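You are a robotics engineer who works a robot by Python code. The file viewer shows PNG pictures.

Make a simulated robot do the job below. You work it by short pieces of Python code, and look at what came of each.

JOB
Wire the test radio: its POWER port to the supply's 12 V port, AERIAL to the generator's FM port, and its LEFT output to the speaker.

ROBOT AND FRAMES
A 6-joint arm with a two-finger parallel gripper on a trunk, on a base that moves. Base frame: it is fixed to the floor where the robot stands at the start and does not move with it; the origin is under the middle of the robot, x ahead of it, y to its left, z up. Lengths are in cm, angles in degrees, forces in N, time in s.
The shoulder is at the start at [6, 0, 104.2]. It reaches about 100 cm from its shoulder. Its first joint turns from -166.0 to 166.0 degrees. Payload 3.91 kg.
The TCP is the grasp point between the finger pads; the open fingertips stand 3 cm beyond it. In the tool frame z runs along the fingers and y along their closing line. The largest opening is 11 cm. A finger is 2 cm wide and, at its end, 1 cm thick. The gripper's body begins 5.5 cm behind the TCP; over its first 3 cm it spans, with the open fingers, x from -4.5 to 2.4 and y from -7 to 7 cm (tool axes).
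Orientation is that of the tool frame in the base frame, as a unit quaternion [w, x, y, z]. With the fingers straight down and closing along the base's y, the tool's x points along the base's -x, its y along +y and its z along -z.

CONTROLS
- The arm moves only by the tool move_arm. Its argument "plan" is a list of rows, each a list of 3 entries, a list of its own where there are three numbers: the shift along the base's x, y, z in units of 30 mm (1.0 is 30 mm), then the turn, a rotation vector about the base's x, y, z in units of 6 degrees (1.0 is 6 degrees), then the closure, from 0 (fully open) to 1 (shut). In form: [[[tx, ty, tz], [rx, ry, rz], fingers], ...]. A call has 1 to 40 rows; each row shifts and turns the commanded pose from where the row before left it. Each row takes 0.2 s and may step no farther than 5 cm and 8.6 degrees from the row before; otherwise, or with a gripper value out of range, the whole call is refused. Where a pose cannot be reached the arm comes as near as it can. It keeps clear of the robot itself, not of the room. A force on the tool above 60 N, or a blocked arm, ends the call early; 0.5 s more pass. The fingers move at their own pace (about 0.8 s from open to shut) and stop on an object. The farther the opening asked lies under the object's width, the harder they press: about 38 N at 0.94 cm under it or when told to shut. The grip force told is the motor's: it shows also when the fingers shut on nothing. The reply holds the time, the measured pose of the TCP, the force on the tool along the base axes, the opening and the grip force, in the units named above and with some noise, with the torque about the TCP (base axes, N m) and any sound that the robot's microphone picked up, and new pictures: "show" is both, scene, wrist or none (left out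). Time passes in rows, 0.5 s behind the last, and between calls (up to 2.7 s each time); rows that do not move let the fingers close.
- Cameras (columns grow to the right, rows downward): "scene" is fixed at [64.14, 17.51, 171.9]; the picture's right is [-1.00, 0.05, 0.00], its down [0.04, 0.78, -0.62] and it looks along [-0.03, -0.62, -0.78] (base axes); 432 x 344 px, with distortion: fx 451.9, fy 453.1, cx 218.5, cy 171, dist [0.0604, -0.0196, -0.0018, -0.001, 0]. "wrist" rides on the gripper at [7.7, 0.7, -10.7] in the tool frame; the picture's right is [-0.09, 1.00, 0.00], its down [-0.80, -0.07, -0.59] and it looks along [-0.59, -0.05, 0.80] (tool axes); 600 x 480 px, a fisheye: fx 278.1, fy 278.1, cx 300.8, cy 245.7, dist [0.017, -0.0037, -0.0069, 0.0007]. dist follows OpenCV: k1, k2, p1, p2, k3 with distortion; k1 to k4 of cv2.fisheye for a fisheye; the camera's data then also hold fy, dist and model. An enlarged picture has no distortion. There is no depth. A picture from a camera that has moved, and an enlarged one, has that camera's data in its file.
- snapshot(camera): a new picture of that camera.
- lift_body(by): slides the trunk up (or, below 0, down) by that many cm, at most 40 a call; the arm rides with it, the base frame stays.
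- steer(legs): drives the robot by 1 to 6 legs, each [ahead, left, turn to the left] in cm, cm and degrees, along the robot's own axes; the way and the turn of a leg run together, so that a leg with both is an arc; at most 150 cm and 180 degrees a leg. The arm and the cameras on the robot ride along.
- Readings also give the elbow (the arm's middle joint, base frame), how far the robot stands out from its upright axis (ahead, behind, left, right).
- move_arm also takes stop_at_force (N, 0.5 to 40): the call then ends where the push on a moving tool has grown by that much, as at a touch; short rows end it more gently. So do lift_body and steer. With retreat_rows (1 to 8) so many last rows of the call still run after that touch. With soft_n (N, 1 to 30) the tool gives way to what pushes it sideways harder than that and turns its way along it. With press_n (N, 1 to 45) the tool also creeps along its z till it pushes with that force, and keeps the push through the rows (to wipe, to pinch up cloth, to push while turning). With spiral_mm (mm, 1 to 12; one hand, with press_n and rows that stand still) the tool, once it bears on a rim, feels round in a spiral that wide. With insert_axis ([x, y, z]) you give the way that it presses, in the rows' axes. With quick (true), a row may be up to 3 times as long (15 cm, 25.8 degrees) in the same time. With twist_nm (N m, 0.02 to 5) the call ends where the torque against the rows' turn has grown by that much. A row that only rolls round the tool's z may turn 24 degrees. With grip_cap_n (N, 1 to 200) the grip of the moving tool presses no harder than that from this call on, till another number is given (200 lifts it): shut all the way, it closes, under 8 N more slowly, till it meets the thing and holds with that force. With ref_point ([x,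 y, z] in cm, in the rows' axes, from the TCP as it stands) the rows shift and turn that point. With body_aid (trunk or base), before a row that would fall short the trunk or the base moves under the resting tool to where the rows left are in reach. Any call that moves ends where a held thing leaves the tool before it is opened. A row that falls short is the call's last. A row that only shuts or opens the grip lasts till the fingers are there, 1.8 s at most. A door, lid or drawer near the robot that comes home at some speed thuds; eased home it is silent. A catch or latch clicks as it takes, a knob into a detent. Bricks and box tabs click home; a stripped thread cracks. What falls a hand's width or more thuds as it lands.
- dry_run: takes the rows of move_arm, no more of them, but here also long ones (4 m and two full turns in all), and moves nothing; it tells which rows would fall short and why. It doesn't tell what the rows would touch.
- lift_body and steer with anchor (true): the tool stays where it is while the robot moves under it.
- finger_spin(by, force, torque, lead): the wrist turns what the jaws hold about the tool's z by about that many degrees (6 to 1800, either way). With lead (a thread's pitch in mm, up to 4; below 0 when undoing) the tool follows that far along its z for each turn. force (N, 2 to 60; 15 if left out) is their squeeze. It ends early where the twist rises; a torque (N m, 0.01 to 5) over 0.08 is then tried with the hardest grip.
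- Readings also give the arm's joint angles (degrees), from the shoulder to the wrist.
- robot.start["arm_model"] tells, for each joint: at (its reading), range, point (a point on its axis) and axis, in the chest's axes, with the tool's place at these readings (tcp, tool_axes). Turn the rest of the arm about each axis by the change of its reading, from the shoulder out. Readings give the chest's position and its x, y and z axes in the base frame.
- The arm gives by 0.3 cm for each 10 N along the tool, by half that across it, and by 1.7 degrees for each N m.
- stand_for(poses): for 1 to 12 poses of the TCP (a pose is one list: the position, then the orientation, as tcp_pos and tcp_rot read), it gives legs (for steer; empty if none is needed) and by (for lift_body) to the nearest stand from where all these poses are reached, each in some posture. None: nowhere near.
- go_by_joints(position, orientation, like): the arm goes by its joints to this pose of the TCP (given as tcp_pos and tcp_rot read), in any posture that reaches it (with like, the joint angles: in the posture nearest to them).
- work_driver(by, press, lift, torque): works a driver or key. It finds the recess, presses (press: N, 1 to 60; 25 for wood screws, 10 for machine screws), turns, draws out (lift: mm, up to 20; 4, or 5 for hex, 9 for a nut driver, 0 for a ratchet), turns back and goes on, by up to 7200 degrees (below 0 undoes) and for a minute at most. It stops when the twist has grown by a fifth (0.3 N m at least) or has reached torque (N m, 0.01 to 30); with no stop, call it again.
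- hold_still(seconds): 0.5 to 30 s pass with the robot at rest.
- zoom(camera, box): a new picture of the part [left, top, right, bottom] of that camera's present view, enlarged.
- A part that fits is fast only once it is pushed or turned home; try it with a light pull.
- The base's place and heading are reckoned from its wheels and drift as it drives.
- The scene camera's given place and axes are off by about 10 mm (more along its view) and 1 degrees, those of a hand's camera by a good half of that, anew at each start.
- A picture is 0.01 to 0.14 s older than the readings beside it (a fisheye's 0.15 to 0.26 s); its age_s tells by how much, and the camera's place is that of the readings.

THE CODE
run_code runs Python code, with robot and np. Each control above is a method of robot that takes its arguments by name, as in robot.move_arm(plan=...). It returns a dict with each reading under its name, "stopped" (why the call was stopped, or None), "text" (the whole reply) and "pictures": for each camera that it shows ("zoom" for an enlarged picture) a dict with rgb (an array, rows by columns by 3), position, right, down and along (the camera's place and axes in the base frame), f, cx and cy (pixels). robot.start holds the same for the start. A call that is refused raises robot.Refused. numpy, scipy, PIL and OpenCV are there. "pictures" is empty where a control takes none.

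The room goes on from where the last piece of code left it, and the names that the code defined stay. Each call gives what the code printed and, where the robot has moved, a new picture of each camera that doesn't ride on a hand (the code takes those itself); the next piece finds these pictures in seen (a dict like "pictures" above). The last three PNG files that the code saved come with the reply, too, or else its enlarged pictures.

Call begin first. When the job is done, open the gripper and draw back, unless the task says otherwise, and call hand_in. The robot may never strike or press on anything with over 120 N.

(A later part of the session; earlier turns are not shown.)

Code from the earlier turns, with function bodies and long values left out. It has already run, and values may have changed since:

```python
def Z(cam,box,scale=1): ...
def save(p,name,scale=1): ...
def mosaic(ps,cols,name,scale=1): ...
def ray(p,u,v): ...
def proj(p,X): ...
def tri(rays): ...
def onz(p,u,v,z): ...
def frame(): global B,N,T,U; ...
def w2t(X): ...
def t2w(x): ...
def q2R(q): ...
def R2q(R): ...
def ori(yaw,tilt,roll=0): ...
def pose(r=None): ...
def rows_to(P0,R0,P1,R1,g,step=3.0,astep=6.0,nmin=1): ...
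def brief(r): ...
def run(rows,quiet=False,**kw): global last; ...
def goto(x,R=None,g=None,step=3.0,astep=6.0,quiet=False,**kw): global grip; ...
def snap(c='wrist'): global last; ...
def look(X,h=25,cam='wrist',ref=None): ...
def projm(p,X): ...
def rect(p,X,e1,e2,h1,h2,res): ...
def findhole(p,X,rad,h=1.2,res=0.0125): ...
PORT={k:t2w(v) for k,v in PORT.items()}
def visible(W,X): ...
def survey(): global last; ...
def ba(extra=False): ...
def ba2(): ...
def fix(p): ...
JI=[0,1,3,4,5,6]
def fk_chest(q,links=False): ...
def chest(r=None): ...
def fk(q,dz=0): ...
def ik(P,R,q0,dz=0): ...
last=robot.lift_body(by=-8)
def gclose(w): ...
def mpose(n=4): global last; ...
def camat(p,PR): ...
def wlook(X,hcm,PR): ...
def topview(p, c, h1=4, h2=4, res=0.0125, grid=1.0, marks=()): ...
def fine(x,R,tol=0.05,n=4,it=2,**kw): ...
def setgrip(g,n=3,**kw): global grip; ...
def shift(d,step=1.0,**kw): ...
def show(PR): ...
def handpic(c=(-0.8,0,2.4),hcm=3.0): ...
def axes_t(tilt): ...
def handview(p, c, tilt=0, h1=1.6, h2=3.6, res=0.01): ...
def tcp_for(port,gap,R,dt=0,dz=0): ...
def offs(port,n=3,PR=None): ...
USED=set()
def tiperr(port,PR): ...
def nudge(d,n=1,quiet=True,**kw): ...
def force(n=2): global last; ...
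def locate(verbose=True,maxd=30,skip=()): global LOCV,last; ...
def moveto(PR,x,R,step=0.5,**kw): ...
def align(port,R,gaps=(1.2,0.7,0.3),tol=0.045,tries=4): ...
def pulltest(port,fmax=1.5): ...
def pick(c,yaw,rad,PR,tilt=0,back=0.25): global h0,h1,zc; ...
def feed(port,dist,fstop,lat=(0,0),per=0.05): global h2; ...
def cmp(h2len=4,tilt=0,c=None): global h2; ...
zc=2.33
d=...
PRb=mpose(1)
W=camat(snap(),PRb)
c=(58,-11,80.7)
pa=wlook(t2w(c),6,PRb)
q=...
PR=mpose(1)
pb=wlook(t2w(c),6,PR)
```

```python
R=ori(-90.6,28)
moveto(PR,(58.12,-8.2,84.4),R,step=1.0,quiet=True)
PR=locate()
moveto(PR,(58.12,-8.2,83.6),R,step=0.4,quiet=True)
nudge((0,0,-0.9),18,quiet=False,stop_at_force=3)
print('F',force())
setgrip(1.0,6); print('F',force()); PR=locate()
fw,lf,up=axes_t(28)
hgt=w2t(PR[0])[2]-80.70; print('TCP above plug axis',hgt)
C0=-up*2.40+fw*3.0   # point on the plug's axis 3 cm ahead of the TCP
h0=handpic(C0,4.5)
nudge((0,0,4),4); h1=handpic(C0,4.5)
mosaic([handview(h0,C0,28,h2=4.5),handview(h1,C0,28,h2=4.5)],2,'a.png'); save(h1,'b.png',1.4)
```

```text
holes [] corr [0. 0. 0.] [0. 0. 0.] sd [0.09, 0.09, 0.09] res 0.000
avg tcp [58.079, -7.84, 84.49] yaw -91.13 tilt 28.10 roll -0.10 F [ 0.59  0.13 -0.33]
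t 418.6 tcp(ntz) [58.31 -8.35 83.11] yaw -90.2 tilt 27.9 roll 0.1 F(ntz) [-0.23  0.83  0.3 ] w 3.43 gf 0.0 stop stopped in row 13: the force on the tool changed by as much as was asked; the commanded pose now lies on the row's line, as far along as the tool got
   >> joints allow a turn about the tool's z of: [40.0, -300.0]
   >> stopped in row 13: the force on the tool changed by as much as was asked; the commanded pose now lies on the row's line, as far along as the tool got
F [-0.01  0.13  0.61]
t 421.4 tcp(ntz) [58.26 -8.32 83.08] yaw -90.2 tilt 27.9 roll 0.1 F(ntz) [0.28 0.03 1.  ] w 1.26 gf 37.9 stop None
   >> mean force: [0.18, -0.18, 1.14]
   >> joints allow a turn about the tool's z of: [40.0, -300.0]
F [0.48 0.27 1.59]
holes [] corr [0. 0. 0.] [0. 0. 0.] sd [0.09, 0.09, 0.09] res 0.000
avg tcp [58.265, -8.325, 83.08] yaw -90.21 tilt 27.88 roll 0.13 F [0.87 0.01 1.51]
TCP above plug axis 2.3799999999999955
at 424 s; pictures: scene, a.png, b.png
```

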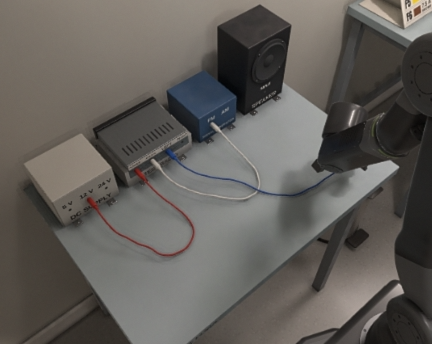

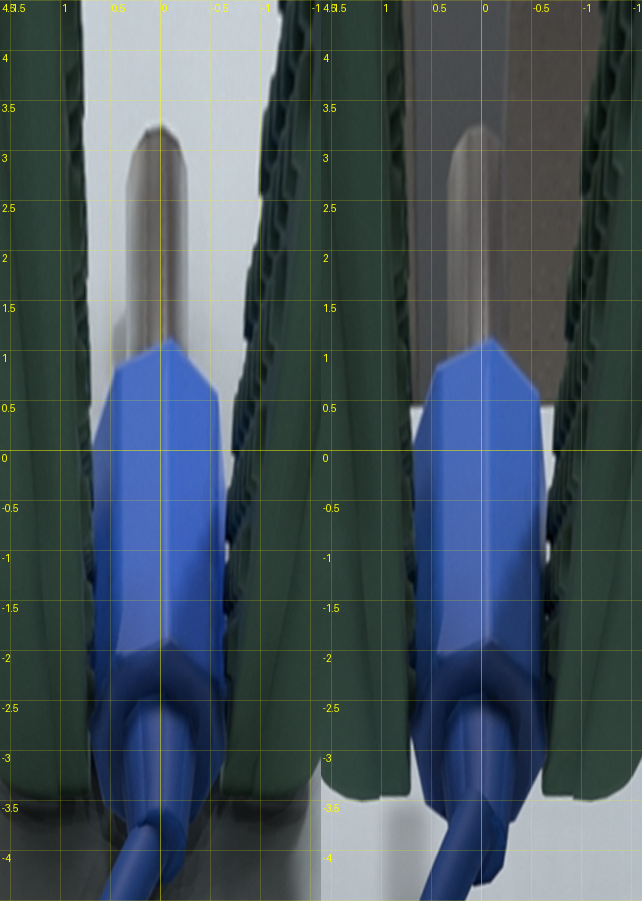

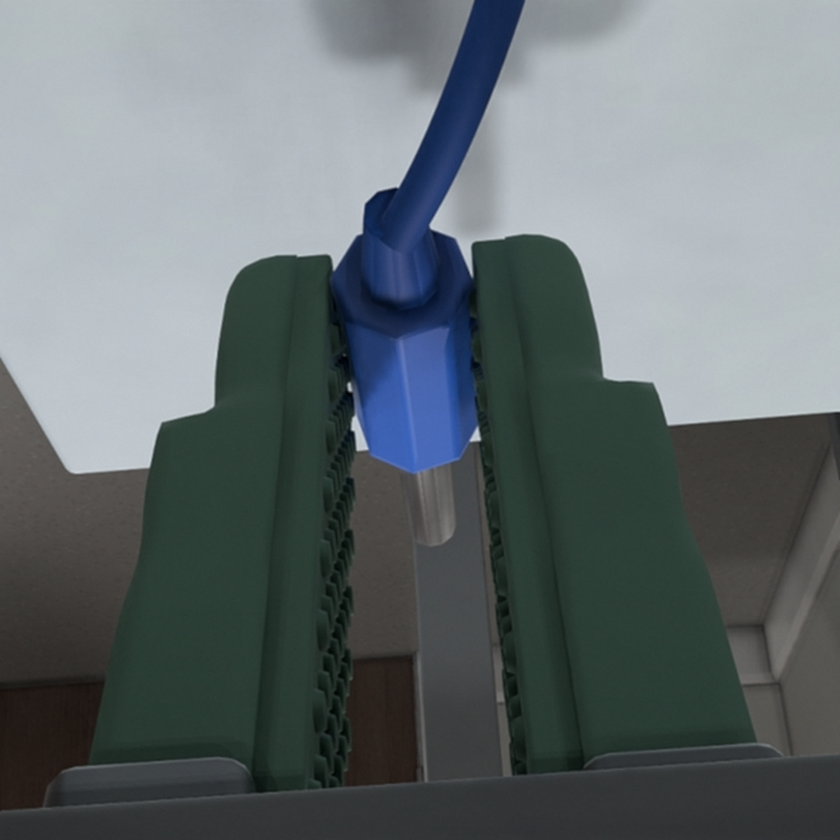

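```python
TIP=-up*2.40+fw*5.9+np.array([0,0.04,0])
for x,yaw in [((60.5,-6.5,90),-85),((66,-5,93.5),-65),((71,-5,95),-45),((75,-6.5,94),-25),((79,-8.5,91),-5)]:
    goto(x,ori(yaw,28),step=1.5,astep=5,quiet=True)
    if last['stopped']: break
R=ori(0,28)
goto(tcp_for('INPUT',2.5,R),R,step=1.0); print(last['joint angles'])
PR=locate(maxd=40); d=tiperr('INPUT',PR)
cmp(4.5,28,C0); save(snap(),'b.png',1.5); save(Z('scene',[220,30,330,130]),'c.png',2)
```

```text
t 431.9 tcp(ntz) [82.   -9.29 87.56] yaw 0.3 tilt 27.9 roll -0.1 F(ntz) [-1.04 -0.96  0.4 ] w 1.26 gf 38.3 stop None
   >> joints allow a turn about the tool's z of: [200.0, -140.0]
[20.7, 45.8, 0.0, 74.4, 17.5, 34.6, -33.8]
holes ['RIGHT', 'AM', 'INPUT'] corr [ 0.06  0.06 -0.01] [ 0.03 -0.   -0.14] sd [0.023, 0.009, 0.024] res 0.003
avg tcp [82.054, -9.241, 87.556] yaw 0.12 tilt 27.95 roll -0.03 F [-0.08 -0.07 -0.17]
   port-tip [2.58, -0.135, -0.203]
at 432 s; pictures: scene, a.png, b.png, c.png
```

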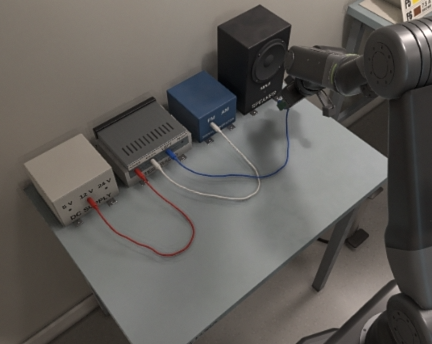

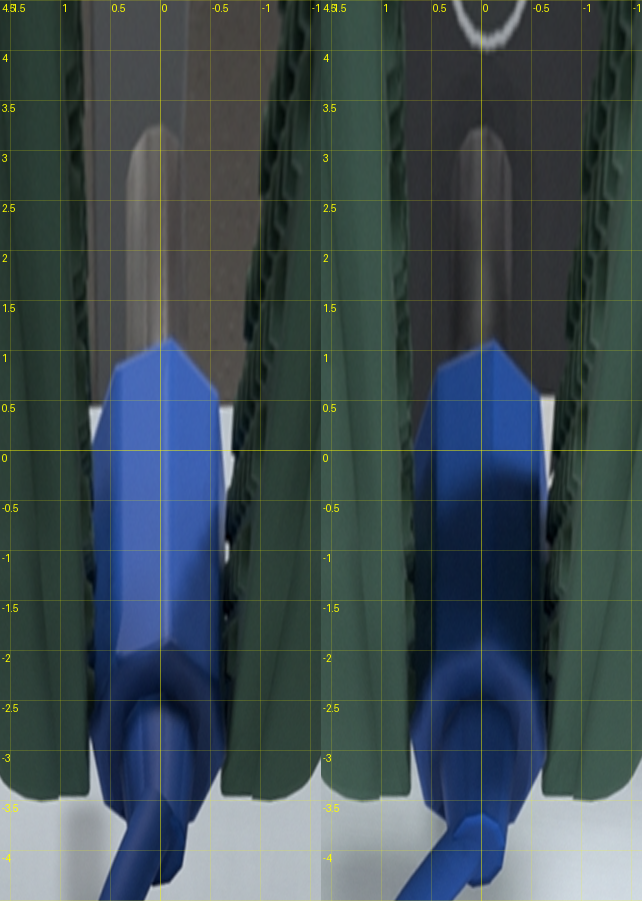

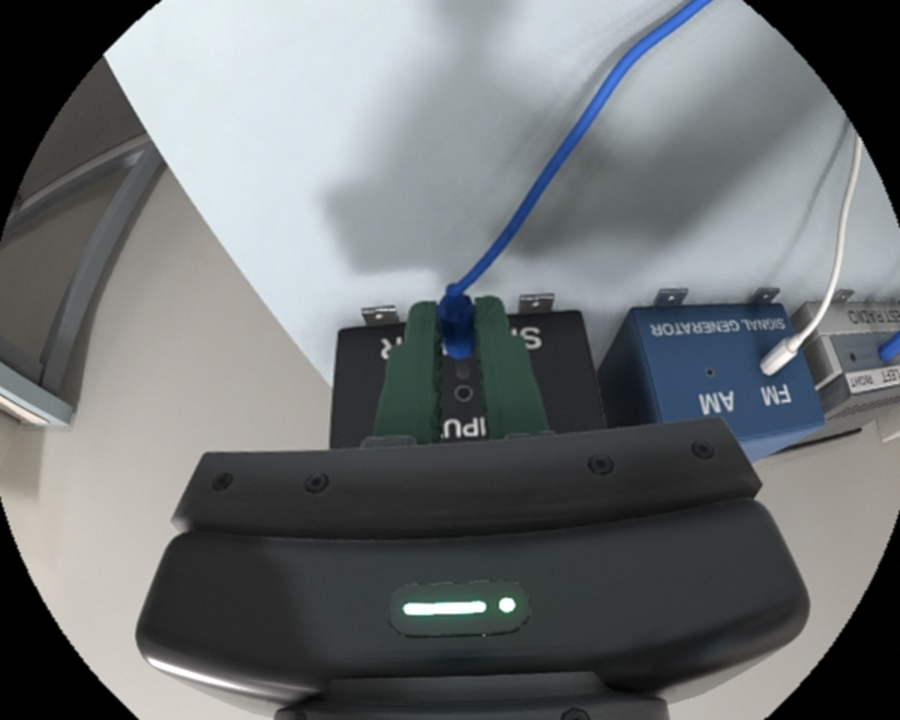

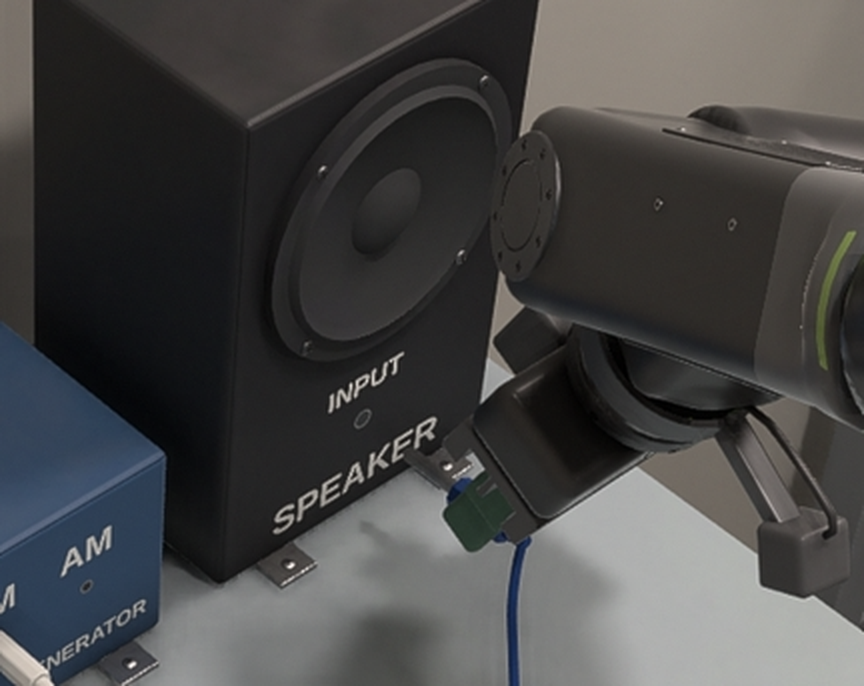

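```python
TIP=-up*2.40+fw*5.9+np.array([0,0.01,0])
locate.__defaults__=(True,38,())
PR,d=align('INPUT',ori(0.1,28),gaps=(1.3,0.75,0.35),tol=0.05,tries=2)
cmp(4.5,28,C0); save(Z('scene',[240,60,300,108]),'c.png',2)
```

```text
holes ['RIGHT', 'AM'] corr [-0.01  0.05  0.01] [ 0.06 -0.   -0.02] sd [0.064, 0.024, 0.034] res 0.000
avg tcp [83.442, -9.352, 87.25] yaw 0.23 tilt 27.95 roll -0.00 F [ 0.58  0.37 -0.24]
   port-tip [1.191, -0.007, 0.104]
holes ['RIGHT', 'AM'] corr [ 0.02 -0.09 -0.06] [ 0.06  0.02 -0.06] sd [0.064, 0.025, 0.035] res 0.001
avg tcp [83.799, -9.405, 87.37] yaw 0.13 tilt 28.10 roll -0.04 F [-0.47 -0.12 -0.02]
   port-tip [0.828, 0.058, -0.033]
holes ['RIGHT', 'AM'] corr [-0.   -0.07 -0.06] [ 0.08  0.02 -0.03] sd [0.063, 0.026, 0.034] res 0.001
avg tcp [84.254, -9.377, 87.252] yaw 0.16 tilt 28.10 roll -0.02 F [ 0.2   0.03 -0.07]
   port-tip [0.373, 0.027, 0.086]
holes ['RIGHT', 'AM'] corr [ 0.01 -0.01  0.01] [ 0.04 -0.   -0.02] sd [0.063, 0.025, 0.035] res 0.000
avg tcp [84.296, -9.368, 87.417] yaw 0.06 tilt 28.01 roll -0.08 F [-0.07 -0.15  0.  ]
   port-tip [0.335, 0.03, -0.07]
holes ['RIGHT', 'AM'] corr [-0.03 -0.05  0.06] [ 0.12 -0.01  0.1 ] sd [0.063, 0.025, 0.035] res 0.001
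avg tcp [84.31, -9.275, 87.389] yaw 0.17 tilt 27.92 roll -0.05 F [ 0.05 -0.02 -0.19]
   port-tip [0.325, -0.075, -0.032]
at 440 s; pictures: scene, a.png, c.png
```

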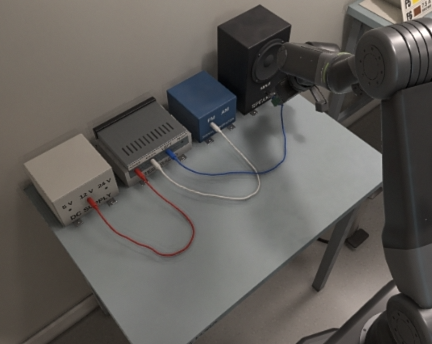

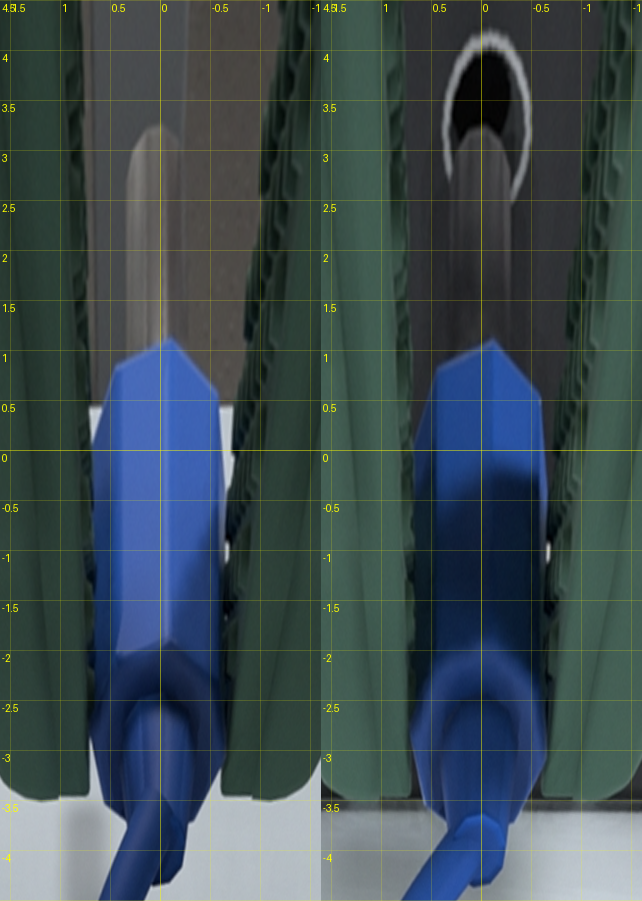

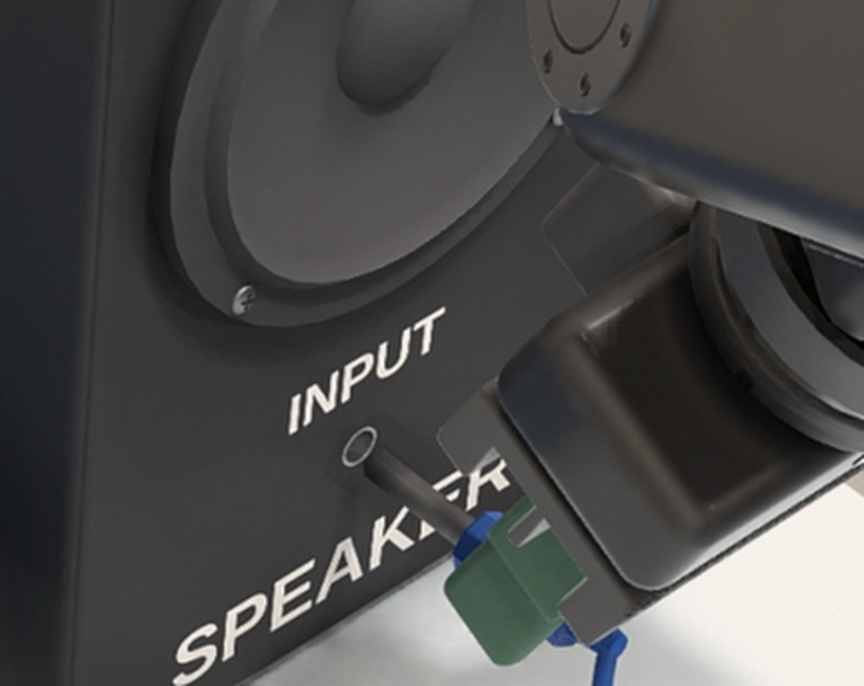

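```python
PR,d=feed('INPUT',0.3,7,lat=(-0.05,-0.02),per=0.1)
PR,d=feed('INPUT',d[0]+0.8,8,lat=(d[1]*0.5,d[2]*0.5))
cmp(4.5,28,C0); save(Z('scene',[240,60,300,108]),'c.png',2)
```

```text
t 441.3 tcp(ntz) [84.59 -9.3  87.25] yaw 0.1 tilt 27.9 roll -0.2 F(ntz) [ 0.86 -0.05  0.1 ] w 1.26 gf 37.4 stop None
   >> joints allow a turn about the tool's z of: [200.0, -140.0]
holes ['RIGHT', 'AM'] corr [-0.02 -0.04  0.05] [ 0.12 -0.01  0.06] sd [0.063, 0.026, 0.034] res 0.001
avg tcp [84.575, -9.342, 87.314] yaw 0.12 tilt 27.92 roll -0.05 F [-0.27 -0.01 -0.21]
   port-tip [0.06, -0.004, 0.043]
torque [-0.01 -0.    0.  ]
t 445.4 tcp(ntz) [85.39 -9.38 87.3 ] yaw -0.0 tilt 28.2 roll 0.0 F(ntz) [-0.97  0.4   2.7 ] w 1.26 gf 38.3 stop None
   >> joints allow a turn about the tool's z of: [200.0, -140.0]
holes ['AM'] corr [-0.01  0.04  0.05] [ 0.04 -0.01  0.02] sd [0.069, 0.06, 0.047] res 0.000
avg tcp [85.377, -9.339, 87.351] yaw -0.03 tilt 28.23 roll 0.05 F [-1.69  0.81  2.01]
   port-tip [-0.755, 0.004, -0.027]
torque [ 0.01 -0.13  0.03]
at 446 s; pictures: scene, a.png, c.png
```

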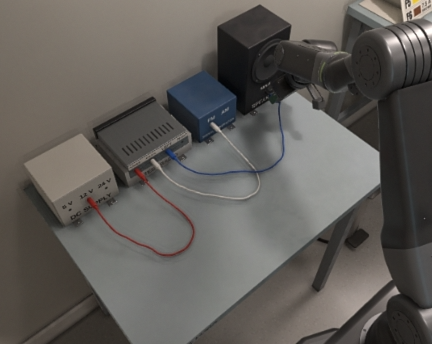

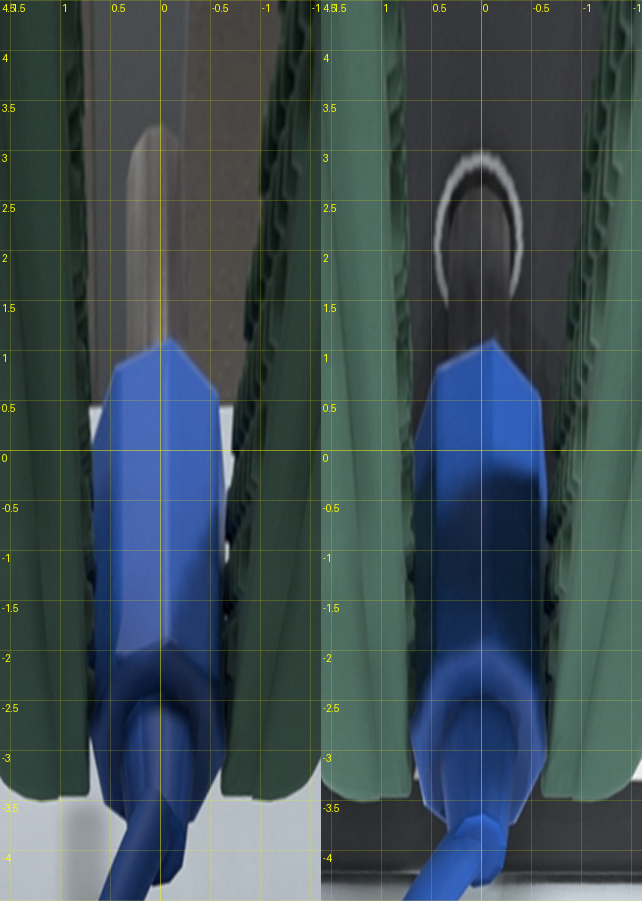

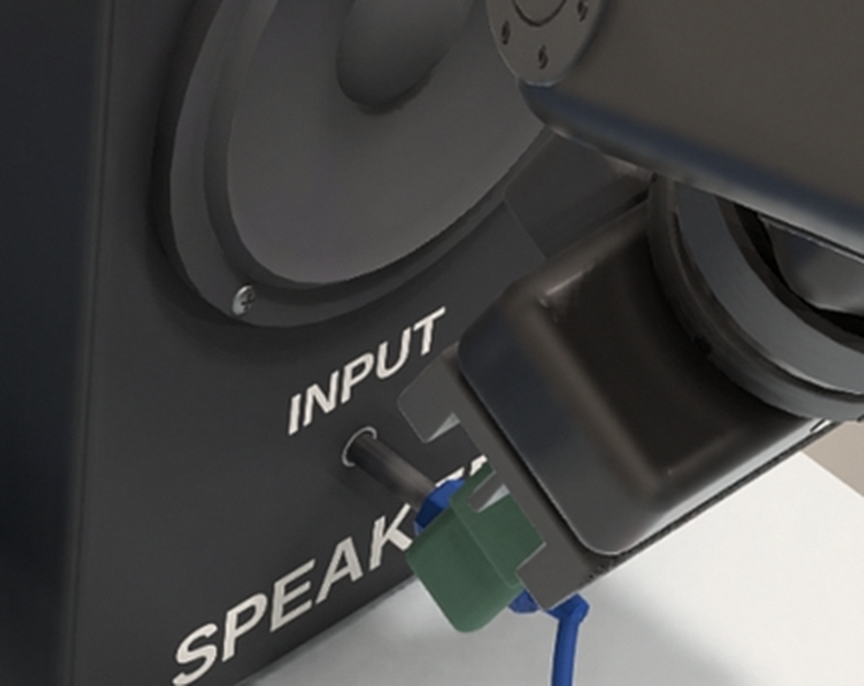

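```python
PR,d=feed('INPUT',0.3,8,lat=(0.01,0.06),per=0.075)
PR,d=feed('INPUT',1.0,10,per=0.07)
cmp(4.5,28,C0); save(Z('scene',[240,60,300,108]),'c.png',2)
```

```text
t 446.9 tcp(ntz) [85.74 -9.32 87.38] yaw -0.1 tilt 28.0 roll -0.1 F(ntz) [-1.95  0.29  1.7 ] w 1.26 gf 38.2 stop None
   >> joints allow a turn about the tool's z of: [200.0, -140.0]
holes ['AM'] corr [-0.03  0.03 -0.01] [-0.01  0.01  0.03] sd [0.069, 0.06, 0.047] res 0.000
avg tcp [85.709, -9.29, 87.378] yaw -0.03 tilt 28.12 roll -0.04 F [-1.16 -0.41  1.09]
   port-tip [-1.082, -0.039, -0.042]
torque [-0.   -0.05 -0.02]
t 450.4 tcp(ntz) [86.55 -9.3  87.4 ] yaw 0.1 tilt 28.0 roll -0.0 F(ntz) [-5.82  0.59  4.2 ] w 1.26 gf 38.0 stop None
   >> joints allow a turn about the tool's z of: [200.0, -140.0]
holes ['AM'] corr [ 0. -0. -0.] [-0.  0. -0.] sd [0.067, 0.061, 0.047] res 0.000
avg tcp [86.554, -9.299, 87.396] yaw 0.10 tilt 27.96 roll -0.03 F [-5.4   0.66  2.98]
   port-tip [-1.921, -0.045, -0.044]
torque [ 0.05 -0.05  0.05]
at 451 s; pictures: scene, a.png, c.png
```

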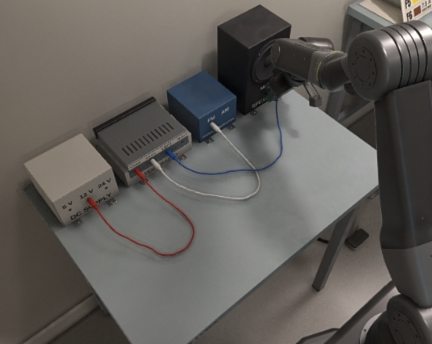

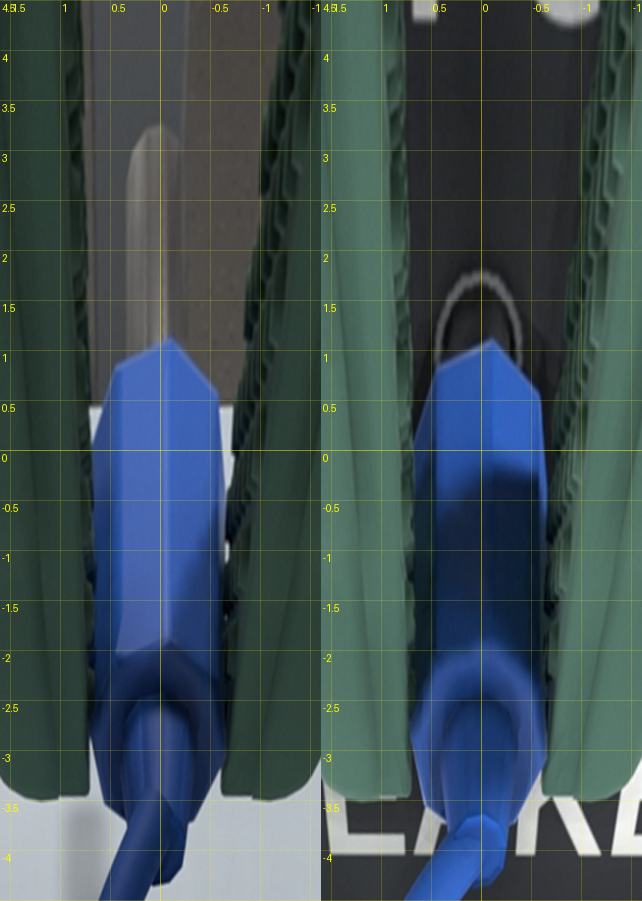

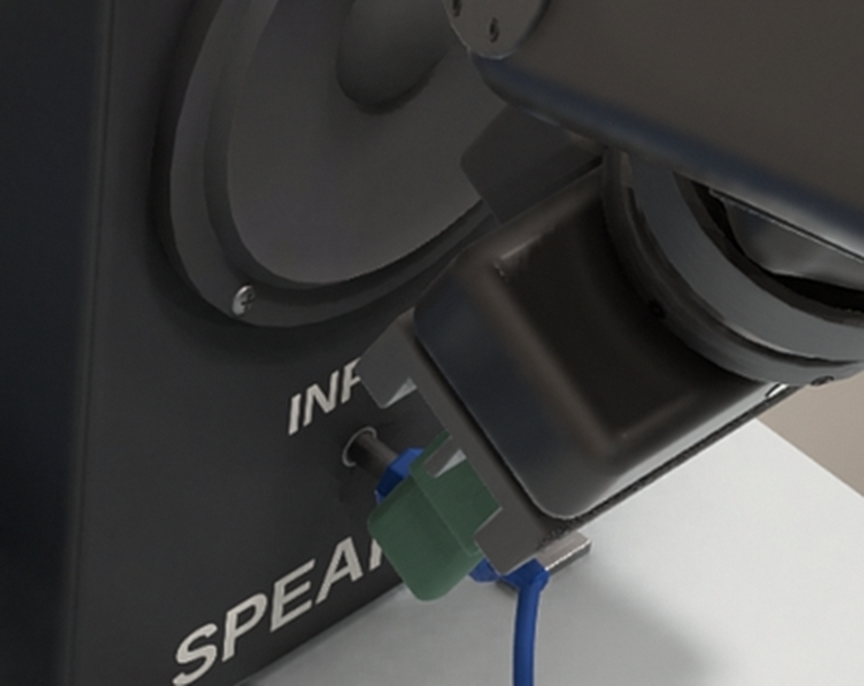

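```python
PR,d=feed('INPUT',0.6,10,lat=(0.0,0.06),per=0.06)
PR,d=feed('INPUT',3.0+d[0]+0.25,12)
cmp(4.5,28,C0); save(Z('scene',[240,60,300,108]),'c.png',2)
```

```text
t 453.4 tcp(ntz) [87.12 -9.36 87.4 ] yaw 0.2 tilt 27.5 roll 0.0 F(ntz) [-8.68  1.36  0.3 ] w 1.26 gf 37.8 stop None
   >> joints allow a turn about the tool's z of: [200.0, -140.0]
holes ['AM'] corr [ 0.03 -0.    0.05] [ 0.03 -0.01 -0.02] sd [0.066, 0.062, 0.048] res 0.000
avg tcp [87.157, -9.366, 87.446] yaw 0.14 tilt 27.55 roll 0.06 F [-8.77  1.81  0.7 ]
   port-tip [-2.507, 0.014, -0.051]
torque [0.03 0.18 0.05]
t 457.0 tcp(ntz) [87.69 -9.4  87.49] yaw 0.3 tilt 27.4 roll 0.2 F(ntz) [-11.77   3.1    0.9 ] w 1.26 gf 38.2 stop None
   >> joints allow a turn about the tool's z of: [200.0, -140.0]
   >> heard: snap
holes ['AM'] corr [-0.01 -0.   -0.02] [-0.02  0.    0.01] sd [0.065, 0.062, 0.048] res 0.000
avg tcp [87.678, -9.407, 87.468] yaw 0.27 tilt 27.41 roll 0.20 F [-12.23   3.13   1.48]
   port-tip [-3.022, 0.037, -0.059]
torque [0.07 0.18 0.13]
at 458 s; pictures: scene, a.png, c.png
```

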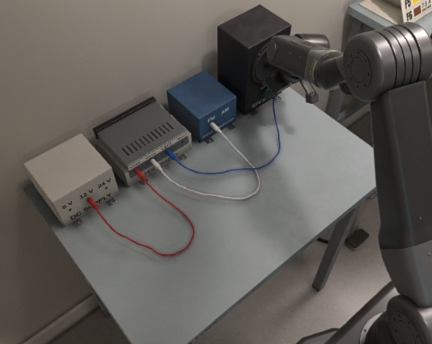

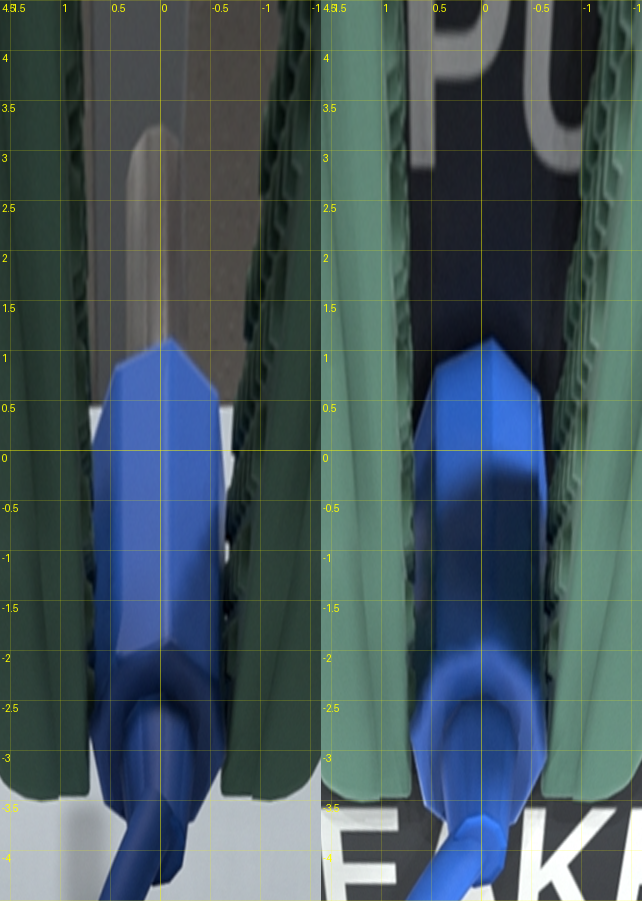

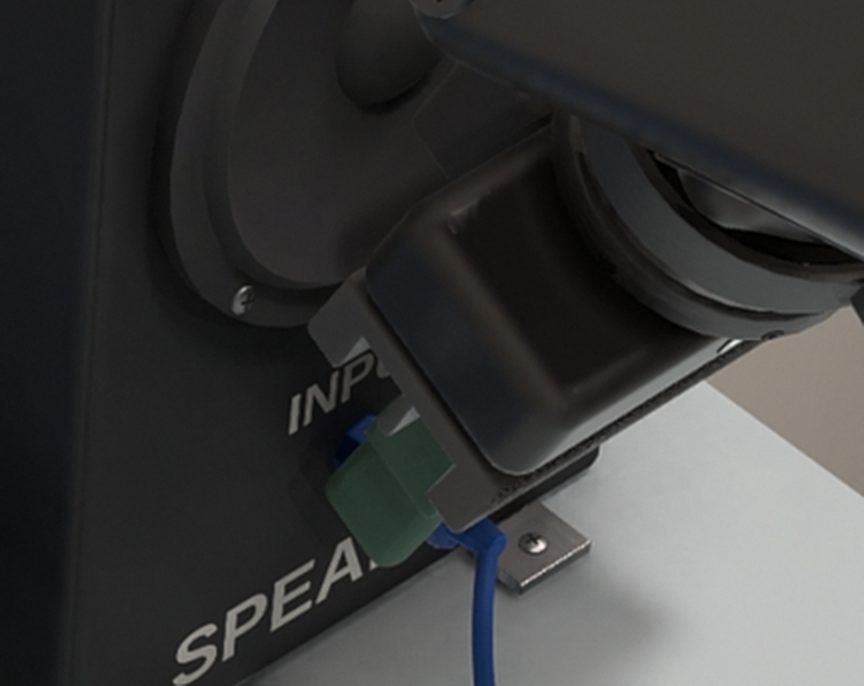

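```python
pulltest('INPUT',1.0)
setgrip(gclose(2.8),5)
USED.add('INPUT')
nudge((-2.5,0,5),6,quiet=False,stop_at_force=6)
nudge((-6,0,4),5,quiet=False)
goto((70,0,101),ori(0,15),g=0.0,step=2)
print(last['joint angles'])
cs=[(93,203),(142,174),(156,165),(171,154),(216,127),(268,88)]
zs=[Z('scene',[u-24,v-19,u+24,v+19]) for u,v in cs]
mosaic(zs,3,'a.png')
```

```text
pull [1.3  1.64 2.46] depth before/after 3.001 3.116
rest [-1.25  2.13  0.82]
t 467.6 tcp(ntz) [87.8  -9.51 87.43] yaw -0.2 tilt 28.0 roll 0.1 F(ntz) [ 0.19 -0.41  0.1 ] w 2.84 gf 0.1 stop None
   >> mean force: [0.25, 1.0, 0.74]
   >> joints allow a turn about the tool's z of: [200.0, -140.0]
t 470.2 tcp(ntz) [85.29 -9.56 92.48] yaw -0.2 tilt 28.0 roll 0.1 F(ntz) [-0.08  0.06  0.4 ] w 2.84 gf 0.0 stop None
   >> joints allow a turn about the tool's z of: [200.0, -140.0]
t 471.6 tcp(ntz) [79.2  -9.53 96.38] yaw -0.2 tilt 28.0 roll 0.1 F(ntz) [-0.39  0.95  0.  ] w 2.84 gf 0.0 stop None
   >> joints allow a turn about the tool's z of: [200.0, -140.0]
t 473.6 tcp(ntz) [ 70.13  -0.11 101.11] yaw 0.1 tilt 14.9 roll -0.4 F(ntz) [ 0.17 -0.91 -0.9 ] w 11.01 gf 0.1 stop None
   >> joints allow a turn about the tool's z of: [180.0, -150.0]
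[12.7, 22.5, 0.0, 86.9, 3.7, 56.0, -15.2]
at 474 s; pictures: scene, a.png
```

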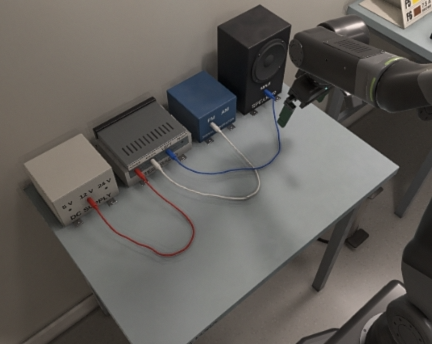

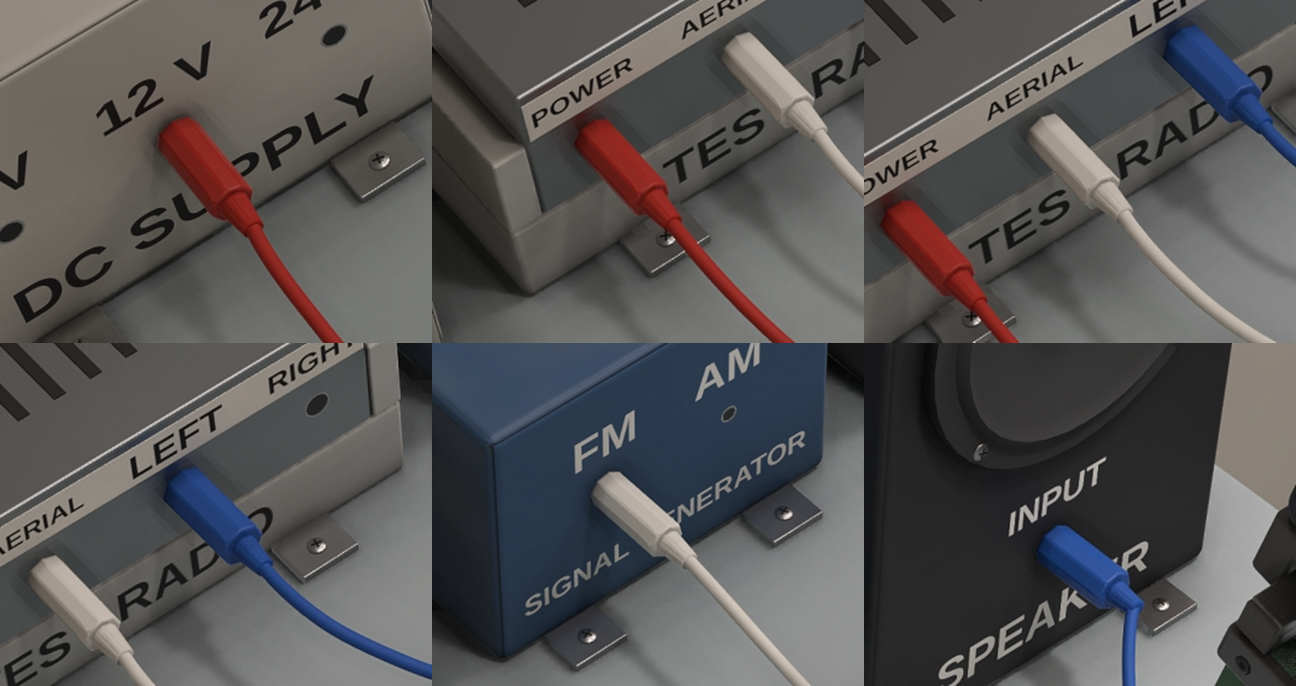

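```python
ims=[]
for x,yaw,ports in [((80,-6,95),-10,['INPUT']),((86,12,98),0,['FM']),((88,28,98),0,['LEFT','AERIAL','POWER']),((87,45,98),0,['v12'])]:
    goto(x,ori(yaw,5),step=2.5,quiet=True); PR=locate(verbose=False)
    for k in ports:
        c=w2t(PORT[k])-np.array([1.7,0,0]); im=topview(wlook(t2w(c),3.5,PR),c,1.6,3.0,res=0.0125,grid=0)
        for nn in (90.5,87.7):
            y=int(round((c[0]+3.0-nn)/0.0125)); im[y,:]=(255,255,0)
        ims.append(im)
mosaic(ims,6,'a.png')
goto((70,30,104),ori(0,0),quiet=True)
goto((58,10,108),ori(0,0))
last=robot.hold_still(seconds=5); brief(last)
save(Z('scene',[10,0,330,300]),'b.png',2.2)
```

```text
t 488.3 tcp(ntz) [ 58.05  10.   107.97] yaw -0.0 tilt 0.0 roll -0.4 F(ntz) [ 0.15 -0.77  0.2 ] w 11.01 gf 0.2 stop None
   >> joints allow a turn about the tool's z of: [170.0, -170.0]
t 493.3 tcp(ntz) [ 58.05  10.   107.98] yaw -0.0 tilt 0.0 roll -0.4 F(ntz) [ 0.48 -0.52 -0.1 ] w 11.01 gf 0.0 stop None
   >> mean force: [-0.09, -0.04, -0.07]
at 493 s; pictures: scene, a.png, b.png
```

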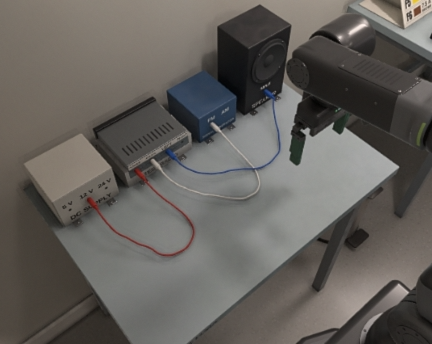

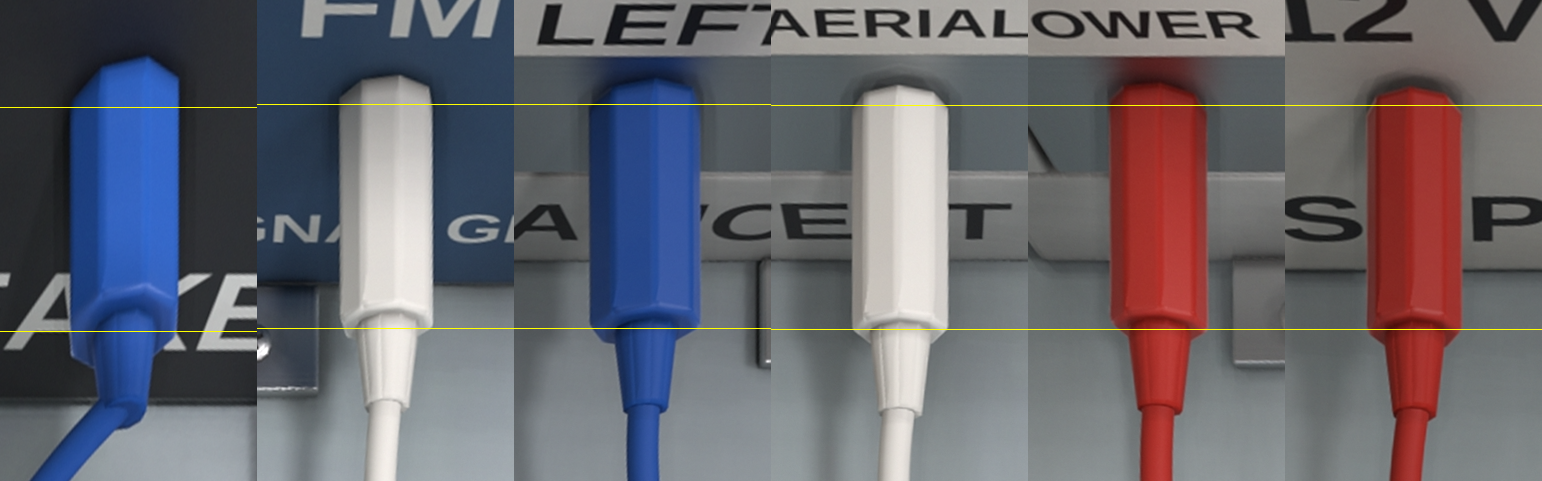

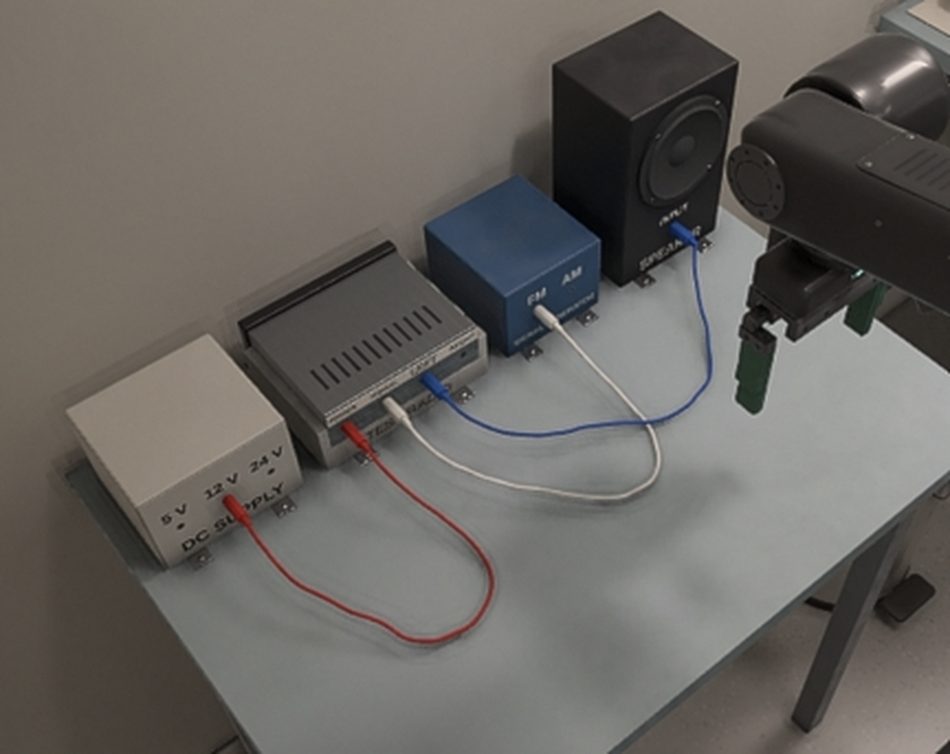

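Request:
hand_in()

```text
Handed in.
```

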